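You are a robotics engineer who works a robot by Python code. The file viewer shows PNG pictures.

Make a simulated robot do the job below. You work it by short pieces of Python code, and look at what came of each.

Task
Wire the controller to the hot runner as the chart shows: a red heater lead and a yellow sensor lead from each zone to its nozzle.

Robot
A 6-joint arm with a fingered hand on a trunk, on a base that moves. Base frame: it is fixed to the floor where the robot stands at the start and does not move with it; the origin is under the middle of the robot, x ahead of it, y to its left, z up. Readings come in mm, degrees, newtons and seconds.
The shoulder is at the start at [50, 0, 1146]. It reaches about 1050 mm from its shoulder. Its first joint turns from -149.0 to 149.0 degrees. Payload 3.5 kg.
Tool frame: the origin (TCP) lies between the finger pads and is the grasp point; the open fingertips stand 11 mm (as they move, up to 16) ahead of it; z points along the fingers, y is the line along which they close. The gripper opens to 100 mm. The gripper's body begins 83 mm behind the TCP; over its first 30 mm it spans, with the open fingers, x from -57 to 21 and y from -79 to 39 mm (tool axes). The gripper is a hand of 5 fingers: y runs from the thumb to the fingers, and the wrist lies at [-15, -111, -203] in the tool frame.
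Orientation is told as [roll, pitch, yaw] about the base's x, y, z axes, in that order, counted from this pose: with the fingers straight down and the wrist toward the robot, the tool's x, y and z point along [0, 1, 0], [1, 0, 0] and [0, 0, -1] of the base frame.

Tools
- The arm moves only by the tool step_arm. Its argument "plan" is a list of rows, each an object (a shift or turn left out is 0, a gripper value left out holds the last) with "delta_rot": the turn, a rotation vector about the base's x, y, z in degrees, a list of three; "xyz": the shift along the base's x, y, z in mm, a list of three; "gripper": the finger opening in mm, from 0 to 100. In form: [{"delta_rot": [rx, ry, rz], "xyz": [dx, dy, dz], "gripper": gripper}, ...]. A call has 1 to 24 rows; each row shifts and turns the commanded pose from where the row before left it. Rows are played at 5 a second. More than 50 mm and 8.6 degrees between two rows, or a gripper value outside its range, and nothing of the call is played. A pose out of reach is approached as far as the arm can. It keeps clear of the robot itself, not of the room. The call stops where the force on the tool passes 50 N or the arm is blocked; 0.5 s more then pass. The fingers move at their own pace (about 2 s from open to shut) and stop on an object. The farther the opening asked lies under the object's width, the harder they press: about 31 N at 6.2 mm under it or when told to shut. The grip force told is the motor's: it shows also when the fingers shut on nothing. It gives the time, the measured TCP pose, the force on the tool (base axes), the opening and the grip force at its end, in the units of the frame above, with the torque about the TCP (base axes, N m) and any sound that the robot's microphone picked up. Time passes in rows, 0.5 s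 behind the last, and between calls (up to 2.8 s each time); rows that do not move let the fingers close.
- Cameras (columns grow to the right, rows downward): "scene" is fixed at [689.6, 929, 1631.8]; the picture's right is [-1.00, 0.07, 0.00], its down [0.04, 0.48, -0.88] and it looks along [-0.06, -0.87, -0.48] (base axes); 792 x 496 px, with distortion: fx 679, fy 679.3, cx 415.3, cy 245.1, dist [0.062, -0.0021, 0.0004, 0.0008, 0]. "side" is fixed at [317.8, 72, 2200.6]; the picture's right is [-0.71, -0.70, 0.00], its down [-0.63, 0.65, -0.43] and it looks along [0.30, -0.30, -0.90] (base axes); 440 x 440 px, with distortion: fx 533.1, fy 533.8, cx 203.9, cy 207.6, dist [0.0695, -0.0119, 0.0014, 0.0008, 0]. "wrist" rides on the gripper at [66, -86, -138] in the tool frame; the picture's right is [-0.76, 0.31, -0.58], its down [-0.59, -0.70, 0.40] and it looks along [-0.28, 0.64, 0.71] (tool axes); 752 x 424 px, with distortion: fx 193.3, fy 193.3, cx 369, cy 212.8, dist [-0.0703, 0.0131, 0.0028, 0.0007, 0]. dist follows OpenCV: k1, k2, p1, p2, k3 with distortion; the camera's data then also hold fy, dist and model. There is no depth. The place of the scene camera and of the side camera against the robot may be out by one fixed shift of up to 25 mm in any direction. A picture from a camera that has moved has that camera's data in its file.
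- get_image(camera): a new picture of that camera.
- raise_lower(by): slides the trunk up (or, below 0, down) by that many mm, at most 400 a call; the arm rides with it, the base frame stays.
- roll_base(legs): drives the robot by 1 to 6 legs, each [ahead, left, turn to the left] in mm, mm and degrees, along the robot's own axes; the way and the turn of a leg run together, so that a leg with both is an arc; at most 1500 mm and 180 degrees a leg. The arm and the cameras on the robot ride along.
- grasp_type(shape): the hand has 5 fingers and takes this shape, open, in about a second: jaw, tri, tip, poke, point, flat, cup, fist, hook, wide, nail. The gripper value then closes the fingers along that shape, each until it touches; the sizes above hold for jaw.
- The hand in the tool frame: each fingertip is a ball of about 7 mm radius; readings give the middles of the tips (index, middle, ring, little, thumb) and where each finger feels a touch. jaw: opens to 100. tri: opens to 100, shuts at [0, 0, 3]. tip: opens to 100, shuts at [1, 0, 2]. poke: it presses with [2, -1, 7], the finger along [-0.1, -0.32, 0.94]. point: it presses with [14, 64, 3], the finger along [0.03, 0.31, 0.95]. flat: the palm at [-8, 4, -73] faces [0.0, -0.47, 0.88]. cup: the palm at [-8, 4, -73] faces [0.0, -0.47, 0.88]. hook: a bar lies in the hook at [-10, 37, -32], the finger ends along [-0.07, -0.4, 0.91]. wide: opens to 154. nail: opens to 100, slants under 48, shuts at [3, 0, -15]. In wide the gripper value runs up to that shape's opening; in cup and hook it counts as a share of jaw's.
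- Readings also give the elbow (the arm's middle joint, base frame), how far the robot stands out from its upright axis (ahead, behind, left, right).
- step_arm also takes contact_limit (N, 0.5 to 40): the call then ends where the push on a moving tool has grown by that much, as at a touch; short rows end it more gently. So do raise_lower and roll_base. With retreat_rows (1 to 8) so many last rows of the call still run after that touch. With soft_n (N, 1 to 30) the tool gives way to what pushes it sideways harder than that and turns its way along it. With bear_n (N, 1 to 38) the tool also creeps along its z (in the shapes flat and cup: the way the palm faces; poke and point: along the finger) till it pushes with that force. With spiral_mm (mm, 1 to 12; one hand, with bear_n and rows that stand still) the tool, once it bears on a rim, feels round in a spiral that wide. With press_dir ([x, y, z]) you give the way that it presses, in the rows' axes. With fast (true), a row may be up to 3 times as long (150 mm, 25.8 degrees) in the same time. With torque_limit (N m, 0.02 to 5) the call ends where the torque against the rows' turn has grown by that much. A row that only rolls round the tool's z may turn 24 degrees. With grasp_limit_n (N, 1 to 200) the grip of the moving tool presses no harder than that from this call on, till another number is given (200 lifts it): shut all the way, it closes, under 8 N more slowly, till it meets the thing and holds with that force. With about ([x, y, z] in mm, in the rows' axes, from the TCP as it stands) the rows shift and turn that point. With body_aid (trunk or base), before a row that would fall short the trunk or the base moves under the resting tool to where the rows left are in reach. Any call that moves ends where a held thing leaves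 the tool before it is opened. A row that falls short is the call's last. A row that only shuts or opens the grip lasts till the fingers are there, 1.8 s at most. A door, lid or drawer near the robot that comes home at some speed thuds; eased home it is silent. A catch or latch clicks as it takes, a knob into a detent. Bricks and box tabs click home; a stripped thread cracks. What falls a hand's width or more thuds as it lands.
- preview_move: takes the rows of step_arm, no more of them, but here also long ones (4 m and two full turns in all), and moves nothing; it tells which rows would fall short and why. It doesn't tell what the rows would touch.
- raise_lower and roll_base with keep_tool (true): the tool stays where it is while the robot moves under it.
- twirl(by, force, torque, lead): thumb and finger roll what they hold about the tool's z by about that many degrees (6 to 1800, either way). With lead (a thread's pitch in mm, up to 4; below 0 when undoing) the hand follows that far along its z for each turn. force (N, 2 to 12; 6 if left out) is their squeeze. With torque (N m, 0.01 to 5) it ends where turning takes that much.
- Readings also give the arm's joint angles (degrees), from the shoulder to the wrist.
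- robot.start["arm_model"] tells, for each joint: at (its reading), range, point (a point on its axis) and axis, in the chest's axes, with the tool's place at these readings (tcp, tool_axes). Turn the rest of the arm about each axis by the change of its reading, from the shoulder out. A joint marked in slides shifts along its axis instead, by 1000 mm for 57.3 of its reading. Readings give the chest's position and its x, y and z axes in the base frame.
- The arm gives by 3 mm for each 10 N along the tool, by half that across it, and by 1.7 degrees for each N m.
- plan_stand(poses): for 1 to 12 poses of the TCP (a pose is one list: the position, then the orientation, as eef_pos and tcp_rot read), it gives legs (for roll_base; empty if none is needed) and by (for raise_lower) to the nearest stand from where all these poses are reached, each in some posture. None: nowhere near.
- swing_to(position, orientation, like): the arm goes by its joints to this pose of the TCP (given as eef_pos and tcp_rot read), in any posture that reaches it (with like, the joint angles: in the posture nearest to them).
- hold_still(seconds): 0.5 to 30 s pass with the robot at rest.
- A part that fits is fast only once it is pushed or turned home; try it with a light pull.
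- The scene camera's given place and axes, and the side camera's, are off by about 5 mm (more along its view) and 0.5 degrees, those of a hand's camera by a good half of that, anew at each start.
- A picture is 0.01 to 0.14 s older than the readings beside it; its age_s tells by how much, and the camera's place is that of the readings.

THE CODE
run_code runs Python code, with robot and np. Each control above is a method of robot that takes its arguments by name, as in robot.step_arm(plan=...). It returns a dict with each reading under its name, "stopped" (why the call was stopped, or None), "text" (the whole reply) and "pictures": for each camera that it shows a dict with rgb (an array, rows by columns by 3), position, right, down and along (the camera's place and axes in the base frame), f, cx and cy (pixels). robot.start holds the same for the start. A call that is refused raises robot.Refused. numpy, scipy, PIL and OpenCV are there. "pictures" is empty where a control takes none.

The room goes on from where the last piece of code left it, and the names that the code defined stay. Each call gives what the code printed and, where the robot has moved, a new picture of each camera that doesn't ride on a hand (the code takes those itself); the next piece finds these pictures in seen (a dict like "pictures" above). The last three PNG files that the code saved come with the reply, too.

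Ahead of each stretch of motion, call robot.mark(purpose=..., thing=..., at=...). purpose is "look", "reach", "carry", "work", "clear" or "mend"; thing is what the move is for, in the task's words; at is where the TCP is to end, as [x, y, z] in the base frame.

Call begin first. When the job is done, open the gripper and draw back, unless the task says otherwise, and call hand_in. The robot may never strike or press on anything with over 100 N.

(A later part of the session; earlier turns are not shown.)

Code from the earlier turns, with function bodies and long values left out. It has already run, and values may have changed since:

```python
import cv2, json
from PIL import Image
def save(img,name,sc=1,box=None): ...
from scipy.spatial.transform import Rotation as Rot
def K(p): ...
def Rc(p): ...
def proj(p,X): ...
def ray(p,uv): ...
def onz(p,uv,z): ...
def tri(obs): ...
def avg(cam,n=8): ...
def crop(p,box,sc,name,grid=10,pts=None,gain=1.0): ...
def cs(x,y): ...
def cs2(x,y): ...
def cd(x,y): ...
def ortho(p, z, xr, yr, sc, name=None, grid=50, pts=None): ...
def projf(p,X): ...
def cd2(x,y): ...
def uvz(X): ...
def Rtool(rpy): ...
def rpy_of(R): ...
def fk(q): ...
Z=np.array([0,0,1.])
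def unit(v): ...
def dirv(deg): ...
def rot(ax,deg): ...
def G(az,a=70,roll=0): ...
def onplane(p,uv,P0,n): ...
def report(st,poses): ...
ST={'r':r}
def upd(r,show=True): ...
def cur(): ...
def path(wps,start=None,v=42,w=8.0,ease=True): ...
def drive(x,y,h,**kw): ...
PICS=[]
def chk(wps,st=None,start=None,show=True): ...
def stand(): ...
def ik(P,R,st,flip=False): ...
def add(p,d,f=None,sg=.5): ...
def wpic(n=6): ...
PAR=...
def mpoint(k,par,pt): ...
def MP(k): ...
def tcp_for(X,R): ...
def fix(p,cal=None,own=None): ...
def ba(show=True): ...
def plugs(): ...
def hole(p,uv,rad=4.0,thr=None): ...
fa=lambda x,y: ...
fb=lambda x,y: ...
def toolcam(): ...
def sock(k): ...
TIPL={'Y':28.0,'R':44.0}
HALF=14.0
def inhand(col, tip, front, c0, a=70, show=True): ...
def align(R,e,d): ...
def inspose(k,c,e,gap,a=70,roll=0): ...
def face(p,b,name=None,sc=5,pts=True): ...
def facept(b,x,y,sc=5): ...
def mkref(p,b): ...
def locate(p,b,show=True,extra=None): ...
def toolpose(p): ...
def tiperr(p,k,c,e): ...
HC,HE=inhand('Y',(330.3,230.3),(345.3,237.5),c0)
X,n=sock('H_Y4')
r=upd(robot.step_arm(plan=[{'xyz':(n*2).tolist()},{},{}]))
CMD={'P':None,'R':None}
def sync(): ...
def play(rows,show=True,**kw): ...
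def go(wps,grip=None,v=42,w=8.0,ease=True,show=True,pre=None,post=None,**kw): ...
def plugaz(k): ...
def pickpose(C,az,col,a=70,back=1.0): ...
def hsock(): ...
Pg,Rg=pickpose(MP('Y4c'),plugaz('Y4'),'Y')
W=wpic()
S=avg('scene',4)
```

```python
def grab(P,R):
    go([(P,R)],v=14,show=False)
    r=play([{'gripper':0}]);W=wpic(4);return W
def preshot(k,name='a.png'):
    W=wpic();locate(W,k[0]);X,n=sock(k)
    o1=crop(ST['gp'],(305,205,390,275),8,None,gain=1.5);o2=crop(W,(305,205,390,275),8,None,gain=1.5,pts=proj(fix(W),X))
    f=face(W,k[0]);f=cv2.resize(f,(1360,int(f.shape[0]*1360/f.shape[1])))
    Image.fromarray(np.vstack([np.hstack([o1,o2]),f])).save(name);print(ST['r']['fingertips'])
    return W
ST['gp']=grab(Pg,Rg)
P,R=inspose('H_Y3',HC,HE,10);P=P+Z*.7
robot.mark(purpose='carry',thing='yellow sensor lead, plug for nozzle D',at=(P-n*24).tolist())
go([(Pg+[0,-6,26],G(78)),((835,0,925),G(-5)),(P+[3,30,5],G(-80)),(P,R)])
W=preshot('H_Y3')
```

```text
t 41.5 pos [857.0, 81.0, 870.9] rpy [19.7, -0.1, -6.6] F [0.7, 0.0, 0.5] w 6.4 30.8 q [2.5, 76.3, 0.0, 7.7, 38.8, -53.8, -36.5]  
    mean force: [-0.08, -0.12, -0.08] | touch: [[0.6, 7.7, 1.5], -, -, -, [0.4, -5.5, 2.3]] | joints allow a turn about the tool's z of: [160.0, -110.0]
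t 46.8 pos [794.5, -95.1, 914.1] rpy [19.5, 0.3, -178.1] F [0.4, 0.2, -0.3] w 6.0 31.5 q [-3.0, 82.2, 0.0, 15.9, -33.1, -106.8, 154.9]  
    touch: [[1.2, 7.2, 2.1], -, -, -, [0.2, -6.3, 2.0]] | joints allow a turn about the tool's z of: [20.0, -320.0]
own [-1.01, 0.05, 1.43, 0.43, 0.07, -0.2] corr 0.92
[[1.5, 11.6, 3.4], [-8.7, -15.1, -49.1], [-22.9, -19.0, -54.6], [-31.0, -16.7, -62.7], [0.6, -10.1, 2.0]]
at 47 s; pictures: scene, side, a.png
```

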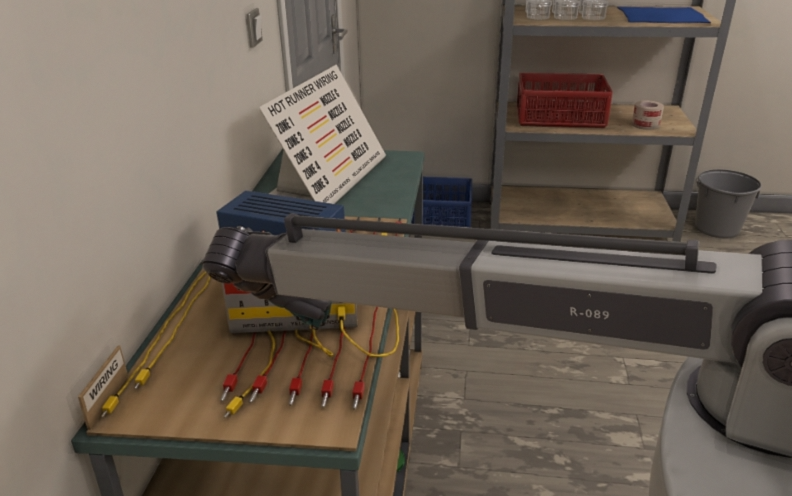

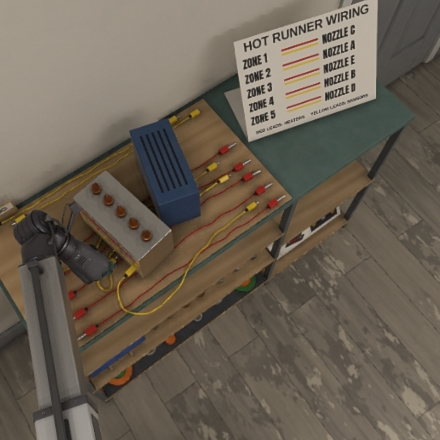

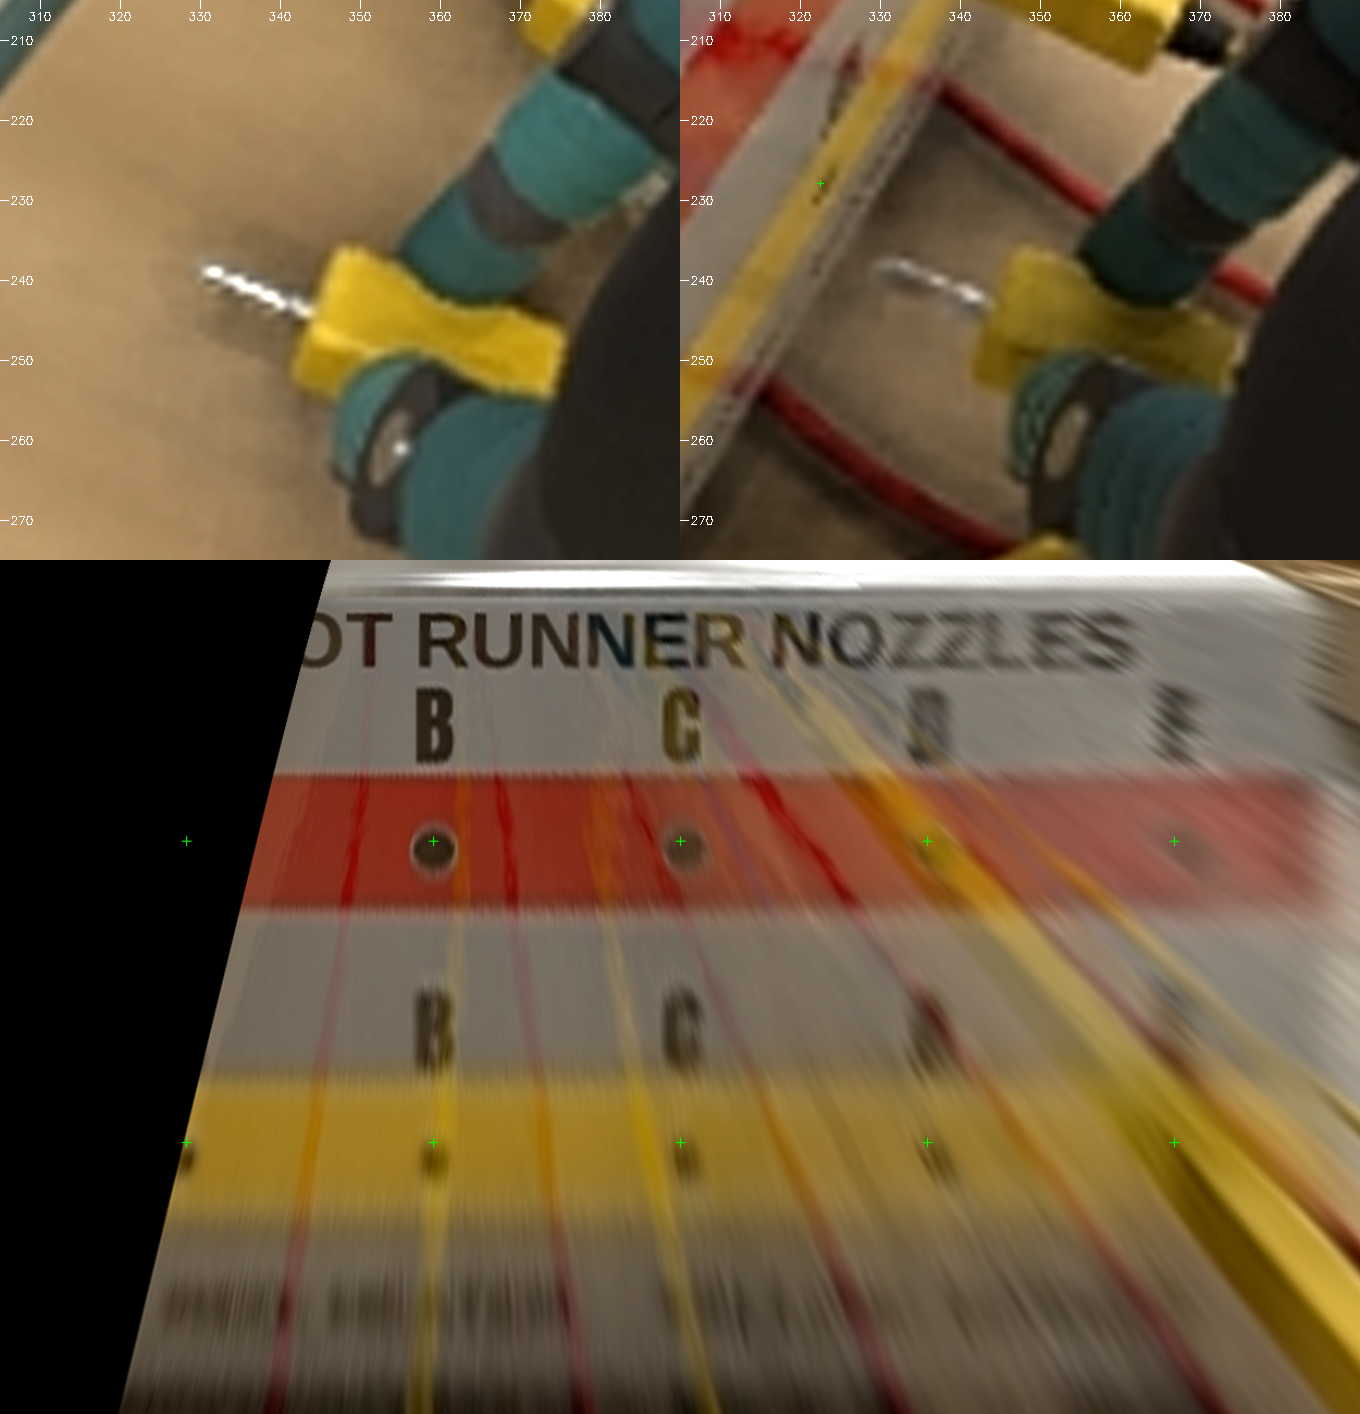

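```python
def hand_from(col,gtip,gfront,tip,front,a=70,zc=None):
    g=ST['gp'];P,R=toolpose(g);P=P+.5*(ST.get('gcmd',g['P'])-P)
    zc=zc or PAR['zb']+PAR['h'+col];tc=toolcam();out=[]
    for uv in (gtip,gfront):
        d=R@ray(tc,uv)[0];o=P+R@tc['position'];out.append(R.T@(o+d*(zc-o[2])/d[2]-P))
    e=unit(out[0]-out[1]);c0=(out[1]-e*HALF+out[0]-e*TIPL[col])/2
    ft=np.array(ST['r']['fingertips']);ym=(ft[0,1]+ft[4,1])/2
    print('c0',c0,'len',round(np.linalg.norm(out[0]-out[1]),1),'finger mid y',ym)
    d=unit(c0-tc['position']);c0=c0+d*(ym-c0[1])/d[1]*.4
    return inhand(col,np.array(tip),np.array(front),c0,a)
def heard(r): return [l for l in r['text'].split('\n') if l.startswith('heard')]
def insert(k,W,c,e,dz=.5,lim=16,extra=9,turn=True):
    X,n=sock(k);t=np.cross(Z,n);PL=TIPL[k[2]]-HALF
    P,R=toolpose(W);Rn=align(R,e,-n) if turn else R
    tiperr(W,k,c,e)
    tip=P+Rn@(c+e*TIPL[k[2]]);v=tip-X-Z*dz;gap=v@n;lat=v-n*gap
    dr=np.degrees(Rot.from_matrix(Rn@R.T).as_rotvec())
    robot.mark(purpose='work',thing='%s plug into its socket'%('yellow sensor' if k[2]=='Y' else 'red heater'),at=(P-lat-n*(gap+PL)).tolist())
    g1=max(gap-4,0);P0=CMD['P'].copy()
    m=max(int(np.ceil(max(np.linalg.norm(lat),g1)/4)),1)
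    rows=[{'xyz':((-lat-n*g1)/m).tolist(),'delta_rot':(dr/m).tolist()}]*m
    rem=gap-g1+4;m=int(np.ceil(rem/2));rows+=[{'xyz':(-n*rem/m).tolist()}]*m
    r=play(rows,contact_limit=6)
    depth=(P0-cur()[0])@n-gap;print('depth %.1f'%depth)
    ST['ins']=dict(k=k,P0=P0,gap=gap,n=n,PL=PL)
    if r['stopped'] or np.array(r['force'])@n>4: return False
    return home(lim,extra)
def home(lim=16,extra=9):
    I=ST['ins'];n=I['n'];rem=I['PL']+I['gap']-(I['P0']-CMD['P'])@n+extra;m=int(np.ceil(rem/2.5))
    r=play([{'xyz':(-n*rem/m).tolist()}]*m,contact_limit=lim)
    F=np.array(r['force'])@n;print('depth %.1f'%((I['P0']-cur()[0])@n-I['gap']),'F',F,heard(r))
    if not heard(r): return False
    return pull(F)
def pull(F):
    n=ST['ins']['n'];d=.56*max(F,0)+2.5
    r=play([{'xyz':(n*d*.6).tolist()},{'xyz':(n*d*.4).tolist()},{},{}])
    Fm=np.array(r['mean force'])@n;I=ST['ins'];dep=(I['P0']-cur()[0])@n-I['gap'];print('pull %.1f depth %.1f'%(Fm,dep))
    return Fm<-1.5
HC,HE=hand_from('Y',(330.2,238.2),(344.5,243.9),(329.8,237.5),(344.6,244))
ok=insert('H_Y3',W,HC,HE);print(ok)
```

```text
c0 [-1.9  0.4  4.5] len 13.8 finger mid y 0.75
fwd,lat,up,yaw,pitch [ 0.4 -0.5 -0.  -1.4  0. ] res [ 0.5  0.2 -0.8 -0.5] c [-1.6  0.1  4.8] tip [24.7 -0.6 14.4]
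H_Y3 tip: right -6.68 up 1.98 gap 10.79 | axis right -2.6 up -0.8 deg
t 48.4 pos [789.6, -109.8, 912.6] rpy [20.4, 0.2, 179.2] F [-0.3, 2.7, 0.3] w 6.0 31.3 q [-1.9, 82.1, 0.0, 16.4, -33.1, -107.3, 156.6]  
    touch: [[0.9, 7.2, 1.9], -, -, -, [0.1, -6.1, 2.1]] | joints allow a turn about the tool's z of: [10.0, -320.0]
depth 3.6
t 50.5 pos [789.1, -122.5, 914.1] rpy [20.1, 0.2, 179.0] F [-0.8, 16.5, -0.9] w 6.2 31.4 q [-0.8, 82.3, 0.0, 16.8, -33.3, -107.0, 155.5]  
    touch: [[0.4, 8.4, 2.3], -, -, -, [-2.5, -4.4, 1.6]] | joints allow a turn about the tool's z of: [20.0, -320.0] | heard: snap
depth 16.3 F 16.50718469177183 ['heard: snap']
t 51.5 pos [789.9, -122.0, 913.4] rpy [20.5, 0.2, 179.3] F [1.5, -5.5, 1.3] w 6.1 30.9 q [-1.2, 82.2, 0.0, 16.6, -33.5, -106.9, 156.1]  
    mean force: [1.47, -5.08, 1.95] | touch: [[2.1, 7.0, 2.6], -, -, -, [-1.0, -4.8, 2.0]] | joints allow a turn about the tool's z of: [20.0, -320.0]
pull -5.1 depth 15.8
True
at 52 s; pictures: scene, side
```

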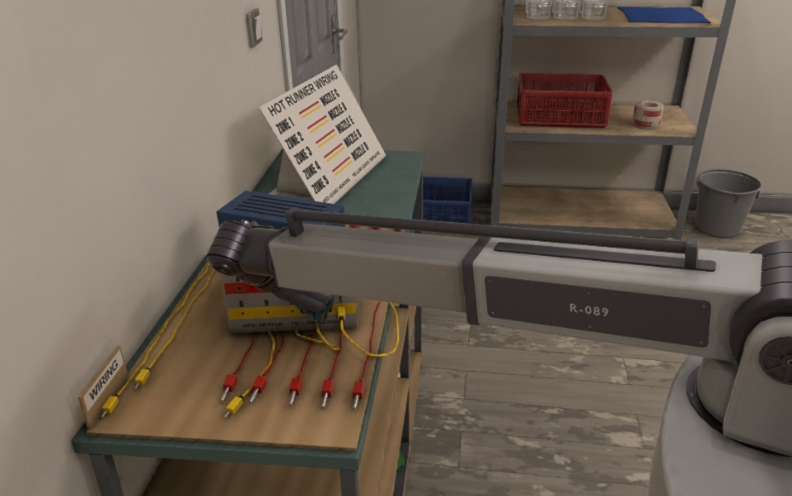

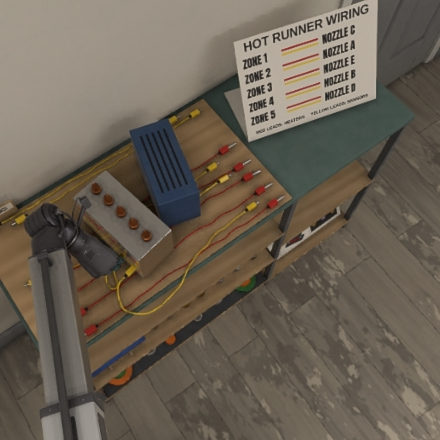

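```python
D1=avg('side',6);D1['cam']='side'
ortho(fix(D1),867,(560,1130),(-720,-250),2.6,'a.png',grid=20,pts=[MP('c'+k+'c') for k in ('Y2','Y3','Y4','Y5','R1','R2','R3','R4','R5')])
cposes=[('p'+k,)+pickpose(MP('c'+k+'c'),-99,k[0]) for k in ('Y3','Y4','Y5','R1','R2','R3','R4','R5')]
cposes+=[('i'+k,)+inspose(k,HC,HE,g) for k,g in (('C_Y0',10),('C_Y2',10),('C_Y4',-14),('C_R0',10),('C_R4',-30))]
for st in [(245,-60,-30,1204),(270,-40,-30,1204)]:
    print(st);report(st,cposes)
```

```text
(245, -60, -30, 1204)
pY3 [  -2.2   79.   760.8  -28.6 -109.3  165.7]
pY4 [  -0.6   78.2  714.   -29.3 -107.9  164.6]
pY5 [   3.6   76.2  610.5  -31.  -104.1  162. ]
pR1 [   1.4   79.6  803.2  -30.5 -108.1  162.1]
pR2 [   3.3   78.7  741.1  -31.2 -106.4  160.9]
pR3 [   5.    78.1  704.3  -31.8 -105.   159.8]
pR4 [   7.2   77.3  657.7  -32.7 -103.1  158.3]
pR5 [   9.9   76.3  613.9  -33.6 -100.9  156.6]
iC_Y0 [ 17.6  77.8 496.7  37.2 -53.1 -32.3]
iC_Y2 [ 13.9  79.5 579.2  34.9 -52.4 -27.3]
iC_Y4 [  9.1  80.8 657.1  32.  -50.9 -21.4]
iC_R0 [ 19.3  84.2 494.7  35.3 -59.3 -29.3]
iC_R4 [  9.1  85.6 650.5  30.2 -55.  -18.3]
(270, -40, -30, 1204)
pY3 [   0.    78.8  748.8  -29.7 -108.1  163.7]
pY4 [   1.8   78.1  702.9  -30.4 -106.5  162.5]
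pY5 [   6.6   76.   601.8  -32.2 -102.4  159.5]
pR1 [   3.6   79.5  793.1  -31.4 -106.8  160.2]
pR2 [   5.8   78.6  732.1  -32.2 -105.   158.8]
pR3 [   7.5   78.   696.1  -32.9 -103.5  157.6]
pR4 [  10.1   77.1  650.8  -33.8 -101.5  156. ]
pR5 [ 12.9  76.2 608.6 -34.8 -99.2 154.2]
iC_Y0 [ 21.4  77.7 495.7  38.5 -55.4 -35.9]
iC_Y2 [ 17.1  79.5 576.   36.2 -54.2 -30.5]
iC_Y4 [ 11.9  80.7 651.1  33.5 -52.3 -24.4]
iC_R0 [ 23.   84.2 494.6  36.6 -61.5 -32.8]
iC_R4 [ 11.9  85.6 644.5  31.6 -56.4 -21.2]
at 52 s; pictures: a.png
```

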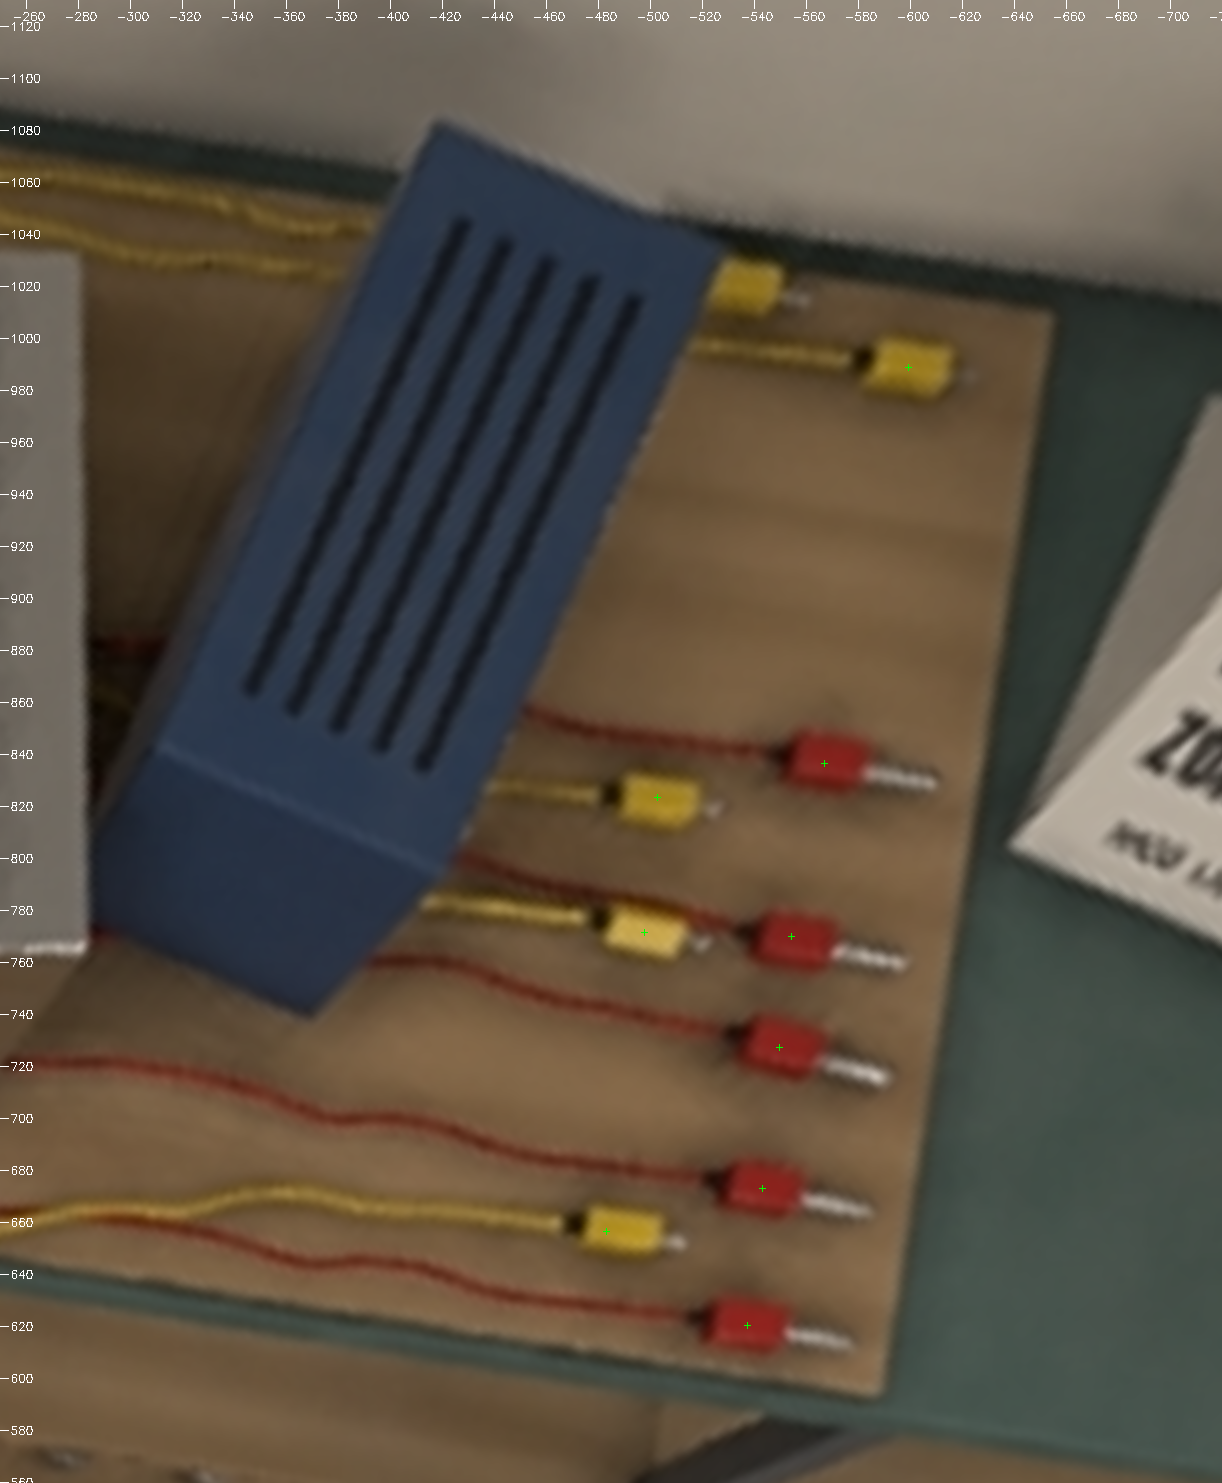

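```python
robot.mark(purpose='clear',thing='yellow sensor plug in nozzle D',at=[600,-110,975])
play([{'gripper':27}])
P=CMD['P']
wps=[(P+[0,7,22],None),((750,-75,960),G(-88)),((605,-95,975),G(-92))]
if chk(wps):
    go(wps)
    robot.mark(purpose='reach',thing='yellow sensor lead, controller end',at=[657,-488,873])
    drive(255,-55,-30);sync()
    W=wpic()
    crop(W,(0,0,752,424),2,'a.png',gain=1.3,grid=40,pts=proj(fix(W),[MP('c'+k+'c') for k in ('Y2','Y3','Y4','Y5','R1','R2','R3','R4','R5')]+[MP(k) for k in('C_tf1','C_bf1','C_tf5','brd3')]))
```

```text
t 54.6 pos [790.1, -122.1, 913.6] rpy [20.4, 0.2, 179.3] F [-0.9, -1.0, 0.5] w 27.0 0.0 q [-1.2, 82.2, 0.0, 16.6, -33.4, -106.9, 155.9]  
    mean force: [0.1, -0.09, 0.29] | joints allow a turn about the tool's z of: [20.0, -320.0]
rows 7 ok min [  -3.2   82.1  597.8  -35.8 -109.5  149.1] max [   5.2   85.9  770.9  -33.5 -107.   155.9]
t 56.5 pos [604.0, -93.8, 974.3] rpy [20.1, 0.4, 178.2] F [0.8, 0.0, -0.2] w 27.0 0.0 q [5.4, 85.9, 0.0, 6.6, -35.8, -106.8, 149.0]  
    joints allow a turn about the tool's z of: [20.0, -60.0]
t 59.1 pos [667.4, -507.6, 974.8] rpy [20.2, 0.2, 177.9] F [0.5, 0.4, 0.9] w 27.0 0.0 q [5.3, 85.8, 0.0, 6.6, -35.8, -106.9, 149.1]  
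base (254.7, -57.0, -30.277882972057135, 1203.9)
at 59 s; pictures: scene, side, a.png
```

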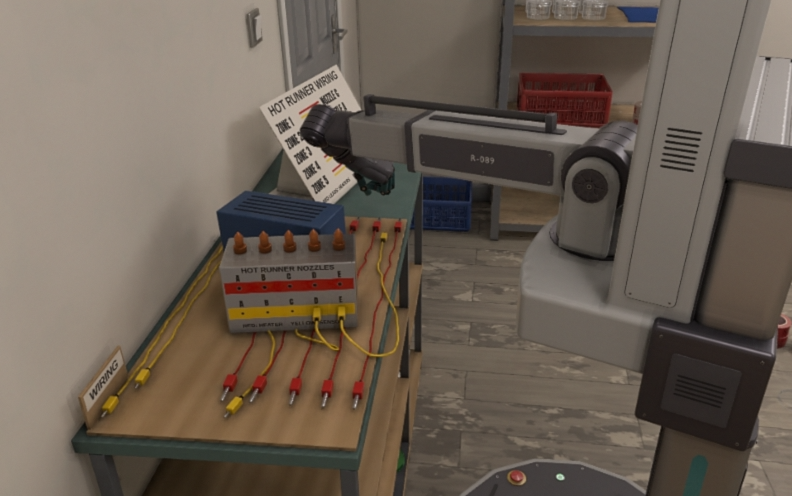

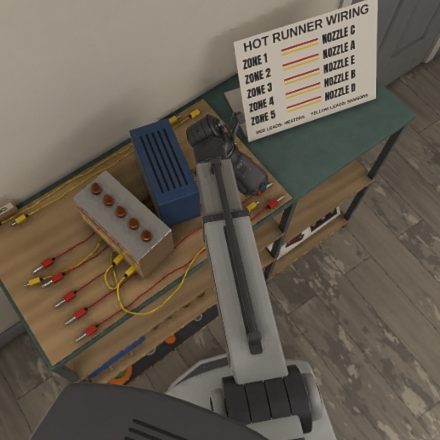

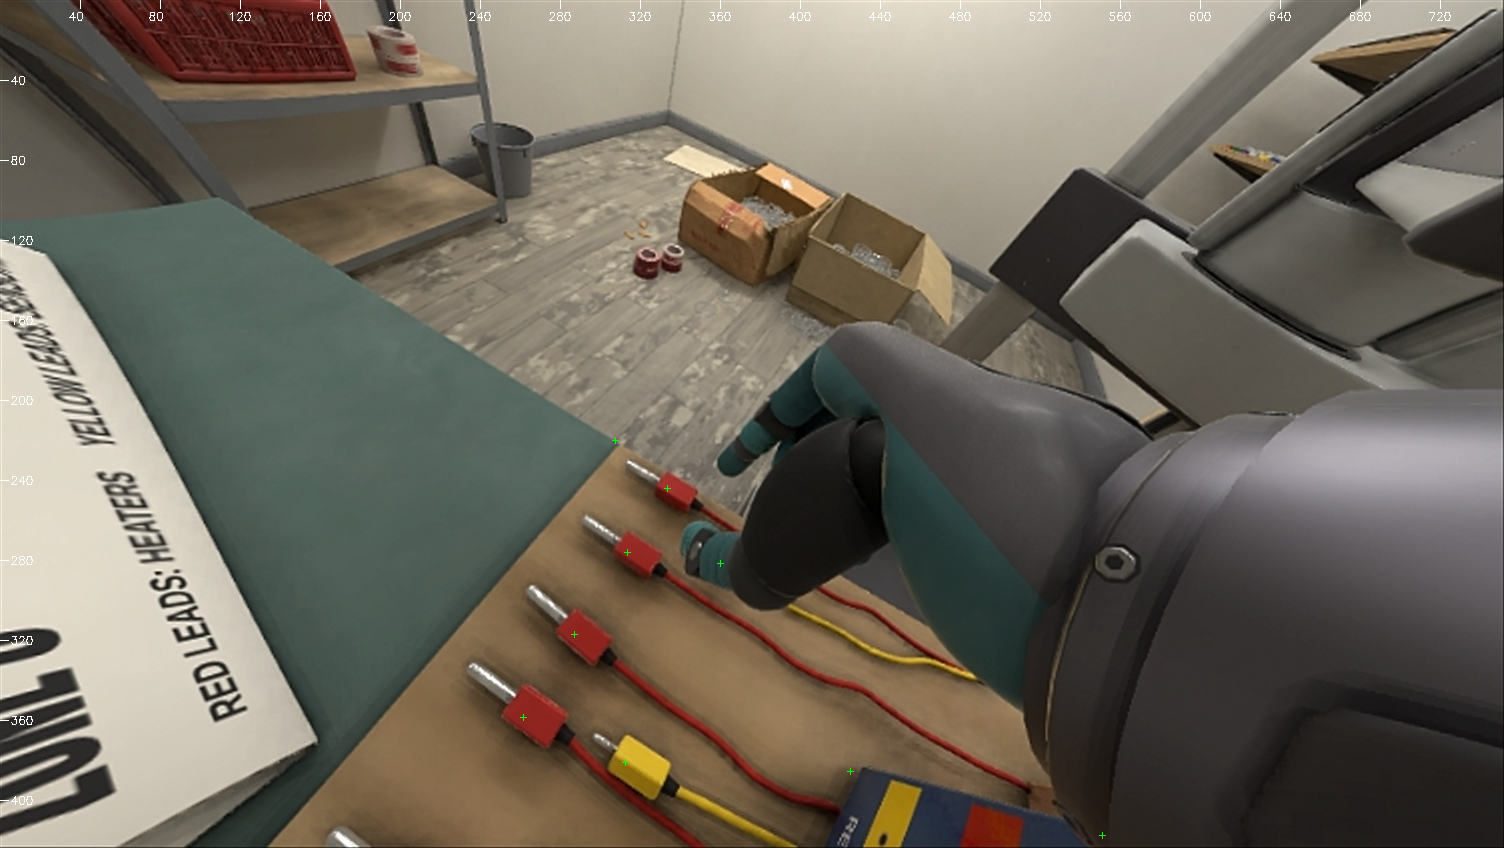

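```python
W=PICS[-1];iW=len(PICS)-1;print(iW)
crop(W,(220,210,440,424),6,'a.png',gain=1.3)
o1=crop(W,(400,360,560,424),8,None,gain=1.5);o2=crop(W,(100,330,260,424),8,None,gain=1.2)
Image.fromarray(np.vstack([o1,o2])).save('b.png')
```

```text
12
at 59 s; pictures: a.png, b.png
```

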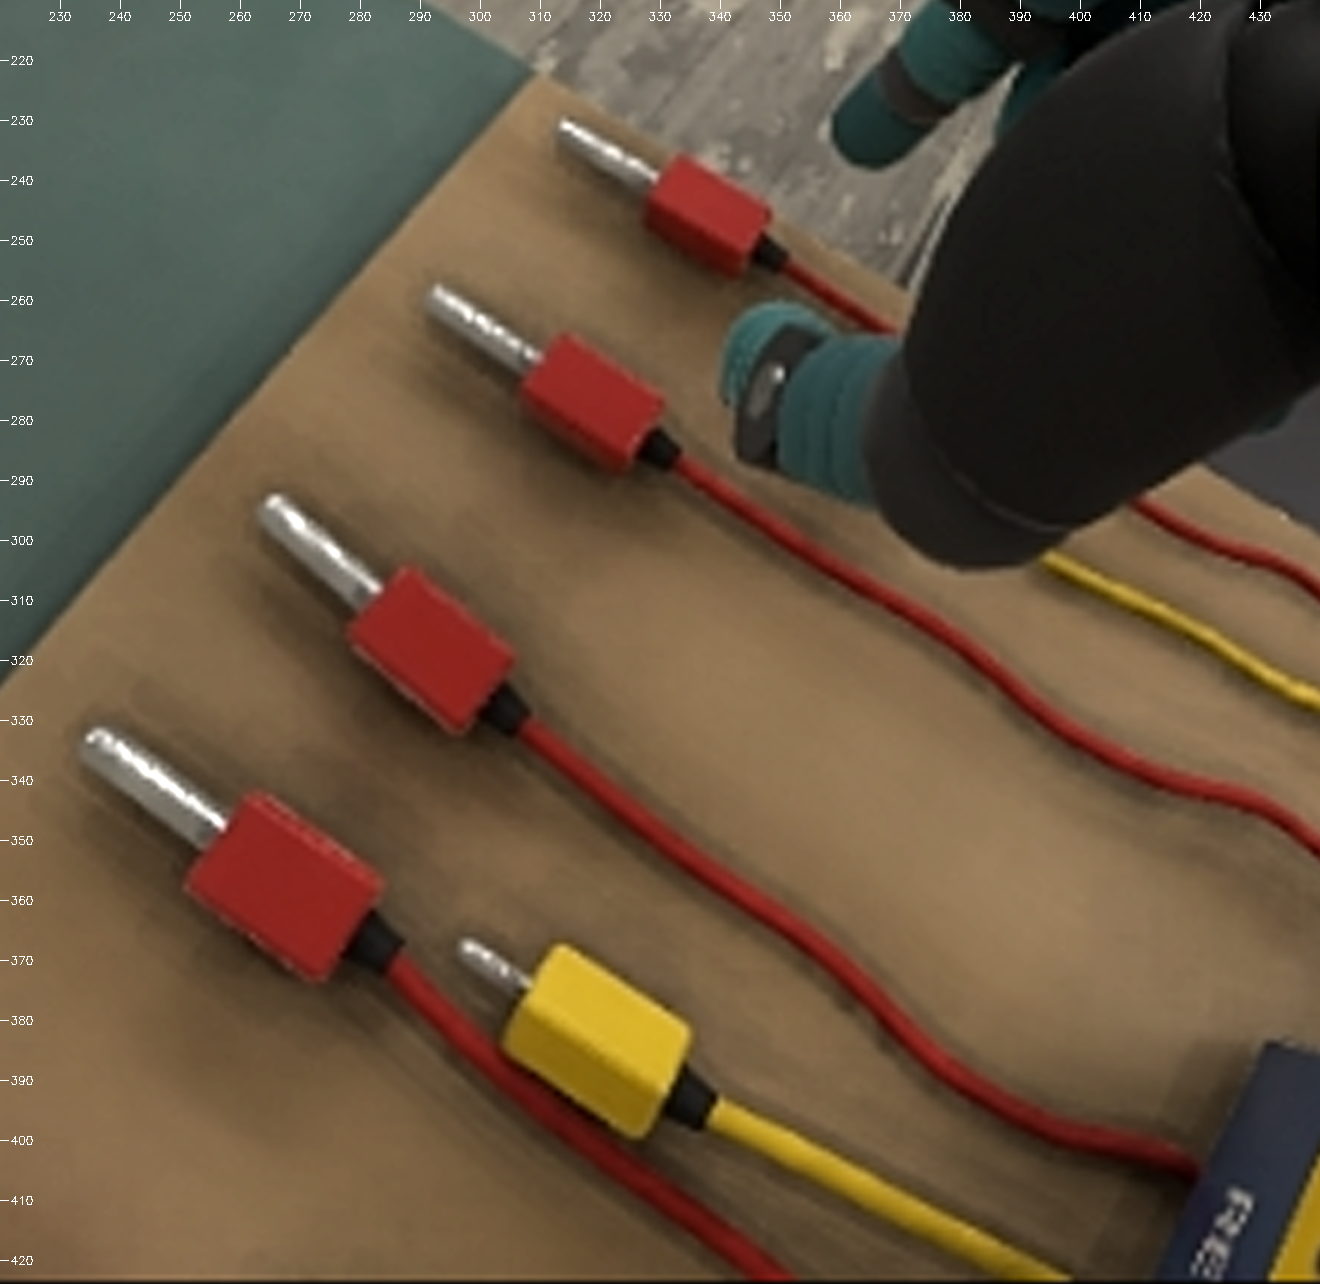

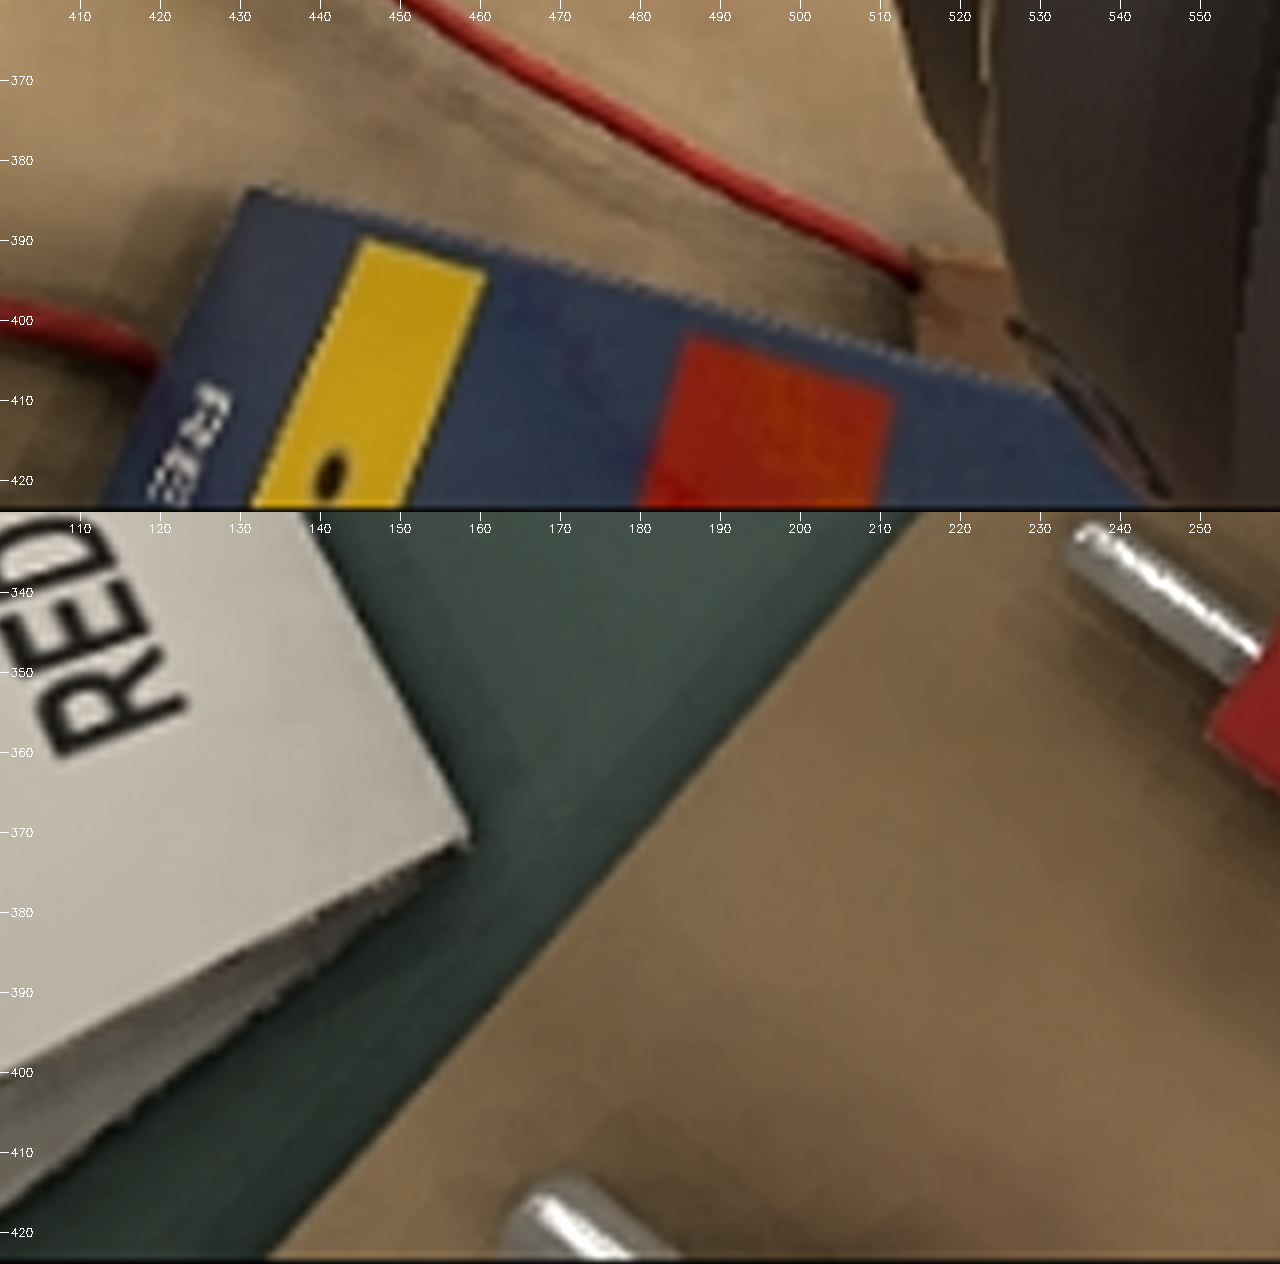

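```python
fa=lambda x,y:(220+x/6,210+y/6)
add(W,dict(cR5t=(560,123),cR5c=(707,216),cR5b=(768,255),cR4t=(428,294),cR4c=(593,402),cR4b=(659,449),cR3t=(264,502),cR3c=(431,649),cR3b=(503,711),cR2t=(87,738),cR2c=(284,886),cR2b=(376,945),cY4t=(460,944),cY4c=(597,1041),cY4b=(690,1098),brd3=(540,74)),fa,.6)
add(W,dict(C_bf1=(431,383),C_Y0=(441.4,419.5)),None,.7)
ba()
def cplugs(ks):
  for k in ks:
    c,t,b=MP(k+'c'),MP(k+'t'),MP(k+'b');print(k,c,'az %.1f tip %.1f boot %.1f'%(plugaz(k),np.linalg.norm(t-c),np.linalg.norm(b-c)))
cplugs(['cR5','cR4','cR3','cR2','cY4'])
print('chart corner',onz(fix(W),(159,370.5),856))
C5=MP('cY5c')+np.array([0.5,-7,0]);print(C5)
Pg,Rg=pickpose(C5,-99,'Y')
go([(Pg+Z*35,Rg)],v=35)
W=wpic();W5=W
crop(W,(280,190,440,330),8,'a.png',gain=1.3,pts=proj(fix(W),[C5,C5+dirv(-99)*28]))
```

```text
zb=859.7(0.5) hY=7.5(0.5) hR=9.0(0.6) Hx=834.6(0.6) Hy=-135.5(0.6) Ha=90.4(0.2) Hw=236.8(0.9) Hd=108.4(1.1) Ht=1007.9(0.8) Hb=865.5(1.0) Hs=45.3(0.2) HzR=963.2(0.8) HzY=908.0(0.8) Cx=848.0(1.0) Cy=-415.4(1.3) Ca=-113.7(0.3) Cw=235.9(1.3) Cd=108.2(1.2) Ct=1008.7(1.3) Cb=865.6(1.6) Cs=45.2(0.5) CzR=963.2(2.1) CzY=907.8(1.5)
scene [-10.83, -10.84, 2.26, 0.46, 0.23, 0.09]
side [-8.85, -10.68, -2.52, -0.08, -0.2, -0.12]
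wrist [-4.97, 1.55, -0.15, 0.18, 0.03, 0.0]
own [[-1.13, -0.29, -0.22, -0.04, 0.15, 0.09], [0.04, -0.12, 0.03, -0.06, -0.04, 0.09], [0.77, 0.35, -0.11, 0.05, 0.06, 0.33], [0.87, 0.13, 0.21, 0.07, 0.01, -0.09], [0.33, 0.08, 0.23, 0.01, 0.01, -0.09], [-0.17, 0.24, 0.02, -0.05, 0.04, -0.04], [-1.2, 0.43, -0.09, 0.12, -0.03, -0.06], [0.35, -0.92, 0.13, -0.19, 0.0, -0.25]]
rms 0.6184530610191387 [('scene', 'C_tb5', [0.3, -1.3]), ('wrist', 'Y4t', [-0.2, 1.3]), ('wrist', 'R5c', [0.2, -1.8]), ('wrist', 'H_tfA', [-0.7, -2.2])]
cR5 [ 620.3 -531.8  868.7] az -100.9 tip 42.6 boot 18.2
cR4 [ 672.1 -537.8  868.7] az -101.4 tip 43.4 boot 17.8
cR3 [ 726.4 -545.8  868.7] az -106.5 tip 43.6 boot 17.8
cR2 [ 767.5 -550.9  868.7] az -100.7 tip 43.1 boot 18.4
cY4 [ 771.8 -492.2  867.3] az -100.8 tip 28.1 boot 18.6
chart corner [[ 807.1 -639.8  856. ]]
[ 656.5 -486.1  867.3]
t 60.4 pos [660.7, -483.5, 906.7] rpy [19.8, 0.4, 171.0] F [-0.5, 0.1, -0.6] w 27.0 0.0 q [4.6, 79.4, 0.0, 6.9, -31.6, -106.0, 159.2]  
    joints allow a turn about the tool's z of: [10.0, -70.0]
at 60 s; pictures: scene, side, a.png
```

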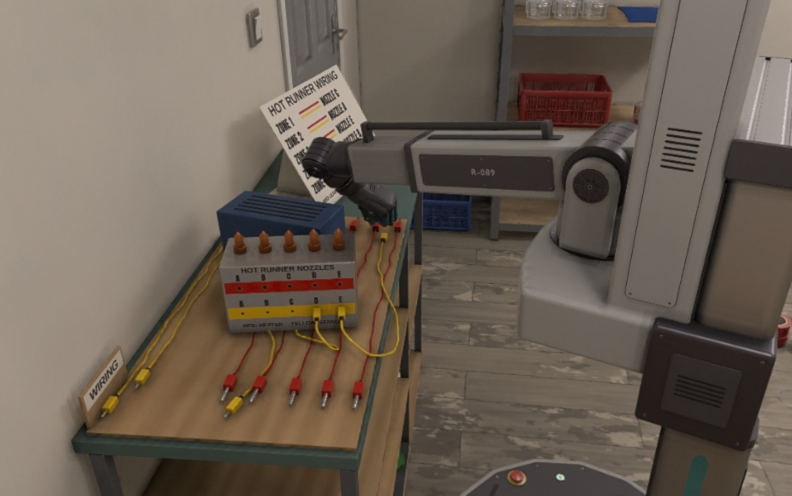

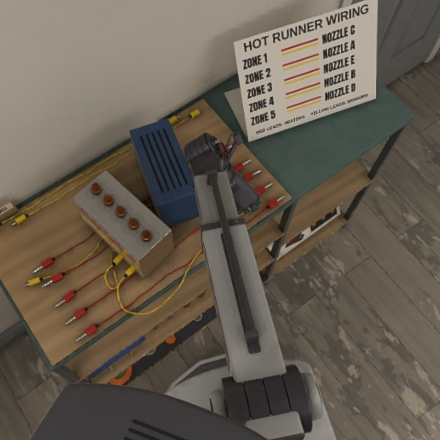

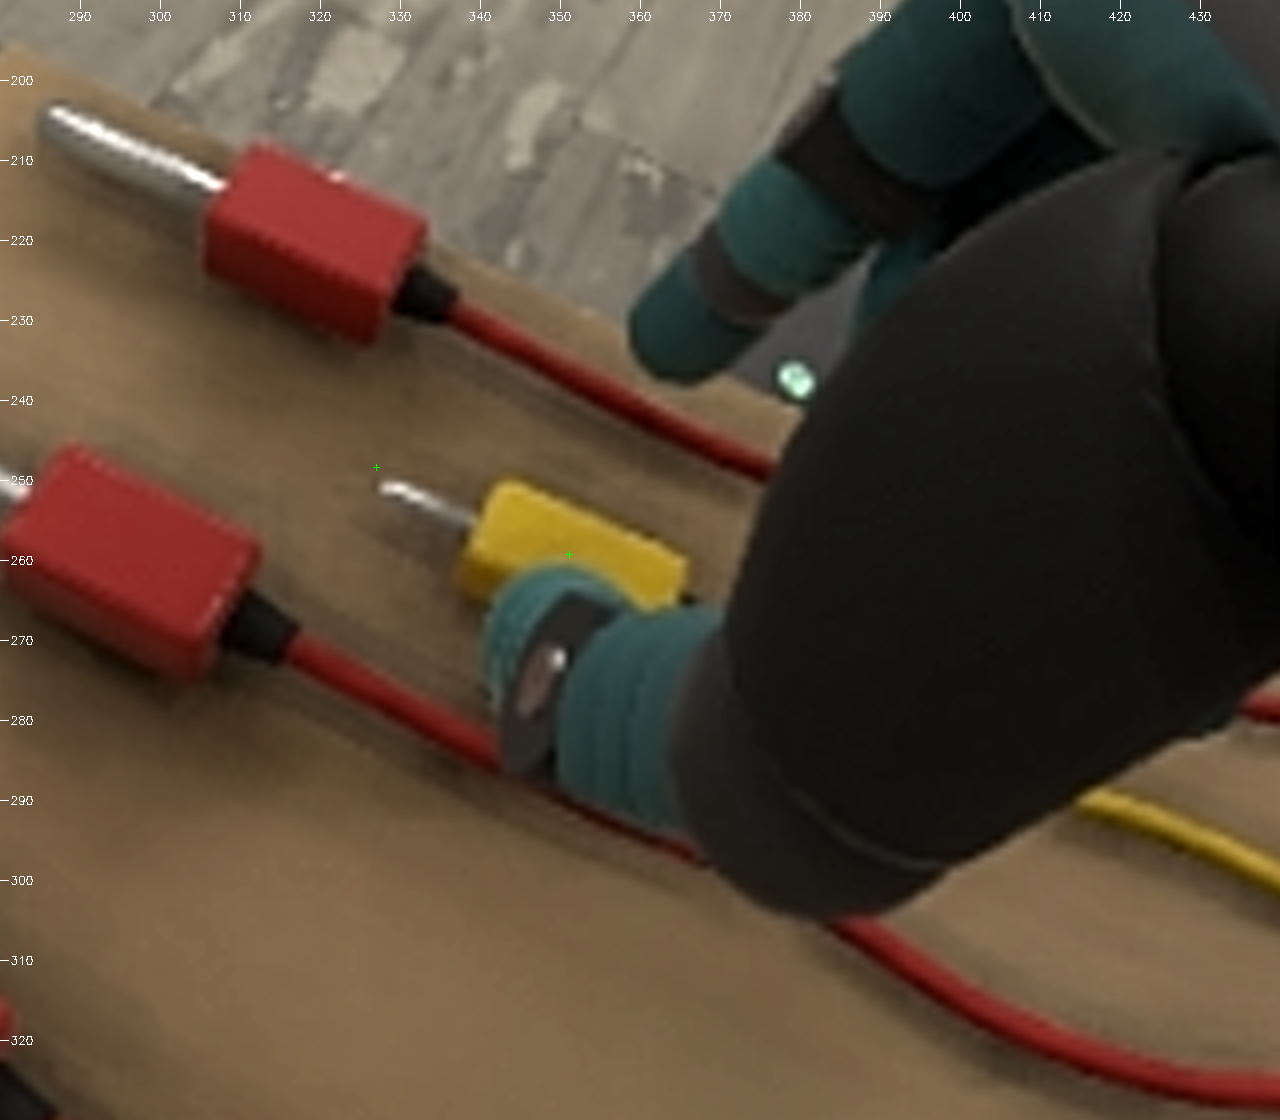

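```python
def lying(W,col,tip,other,kind='front',az=None):
    q=fix(W);z=PAR['zb']+PAR['h'+col];A,B=onz(q,[tip,other],z);e=unit(A-B)
    C=(A-e*TIPL[col]+B-e*{'front':HALF,'boot':-18.4,'c':0}[kind])/2
    az=float(np.degrees(np.arctan2(e[1],e[0])));print('plug',C,'az %.1f'%az,'len %.1f'%np.linalg.norm(A-B));return C,az
def pickpose(C,az,col,a=70,back=0.5,side=0.):
    R=G(az,a);P=np.array(C,float)-dirv(az)*(back+1.2)-R[:,1]*side;P[2]=873.2+(0.8 if col=='R' else 0)
    return P,R
def grab(P,R,grip=None):
    go([(P,R)],v=14,show=False,grip=grip)
    r=play([{'gripper':0}]);W=wpic(4);ST['gp']=W;ST['gcmd']=CMD['P'].copy();return W
C5,az=lying(W5,'Y',(327.3,250.6),(366,264.9),'boot')
C5,az=lying(W5,'Y',(327.3,250.6),(340.3,256.8))
Pg,Rg=pickpose(C5,-99,'Y')
print('red lead offset',(onz(fix(W5),(342,285.5),862)[0]-Pg)@Rg[:,1])
fa=lambda x,y:(280+x/8,190+y/8)
add(W5,dict(cR5t=(40,115),cR5c=(316,244),cR5b=(427,296),cR4c=(131,563),cR4b=(259,626)),fa,.6)
wps=[(Pg+[3,0,25],G(-93)),((735,-500,915),G(-15)),((752,-490,918),G(66))]
if chk(wps,start=(Pg,Rg)):
    grab(Pg,Rg,24)
    robot.mark(purpose='carry',thing='yellow sensor lead, plug for zone 3',at=[842,-430,914])
    go(wps)
    W=wpic();WC=W
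    crop(W,(0,0,752,424),2,'a.png',gain=1.4,grid=40,pts=proj(fix(W),[MP('C_%s%d'%(c,i)) for c in 'RY' for i in range(5)]))
    face(W,'C','b.png')
```

```text
plug [ 656.6 -486.1  867.3] az -94.6 len 43.7
plug [ 659.5 -484.6  867.3] az -100.0 len 15.1
red lead offset -24.482620765416627
rows 22 BAD min [   1.3   76.1  479.9  -42.5 -103.6  -37.7] max [ 23.6  79.5 605.7  38.8 -36.7 161.2]
at 60 s; pictures: none, as the robot has not moved
```

```python
wps=[(Pg+[3,0,25],G(-93)),((752,-507,915),G(-15)),((752,-492,918),G(66))]
if chk(wps,start=(Pg,Rg)):
    grab(Pg,Rg,24)
    robot.mark(purpose='carry',thing='yellow sensor lead, plug for zone 3',at=[842,-430,914])
    go(wps)
    W=wpic();WC=W
    crop(W,(0,0,752,424),2,'a.png',gain=1.4,grid=40,pts=proj(fix(W),[MP('C_%s%d'%(c,i)) for c in 'RY' for i in range(5)]))
    face(W,'C','b.png')
    Image.fromarray(np.hstack([crop(q,(305,205,390,275),8,None,gain=1.5) for q in (ST['gp'],W)])).save('c.png')
```

```text
rows 22 ok min [   1.    76.1  491.2  -42.4 -103.6  -37.8] max [ 23.7  79.5 605.7  38.9 -36.9 161.2]
t 62.9 pos [659.9, -483.5, 873.4] rpy [19.8, -0.3, 171.0] F [0.1, -0.5, 0.5] w 12.7 5.5 q [4.5, 76.2, 0.0, 7.4, -31.4, -103.7, 160.9]  
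    mean force: [0.16, -0.07, 0.53] | joints allow a turn about the tool's z of: [10.0, -80.0]
t 68.0 pos [751.3, -490.8, 918.5] rpy [20.1, -0.1, -23.6] F [0.0, -0.7, 0.6] w 11.7 30.6 q [24.0, 79.6, 0.0, 4.2, 39.2, -59.6, -38.3]  
    touch: [[0.4, 13.0, 3.9], -, -, -, [0.9, 0.0, 2.2]] | joints allow a turn about the tool's z of: [150.0, -100.0]
at 68 s; pictures: scene, side, a.png, b.png, c.png
```

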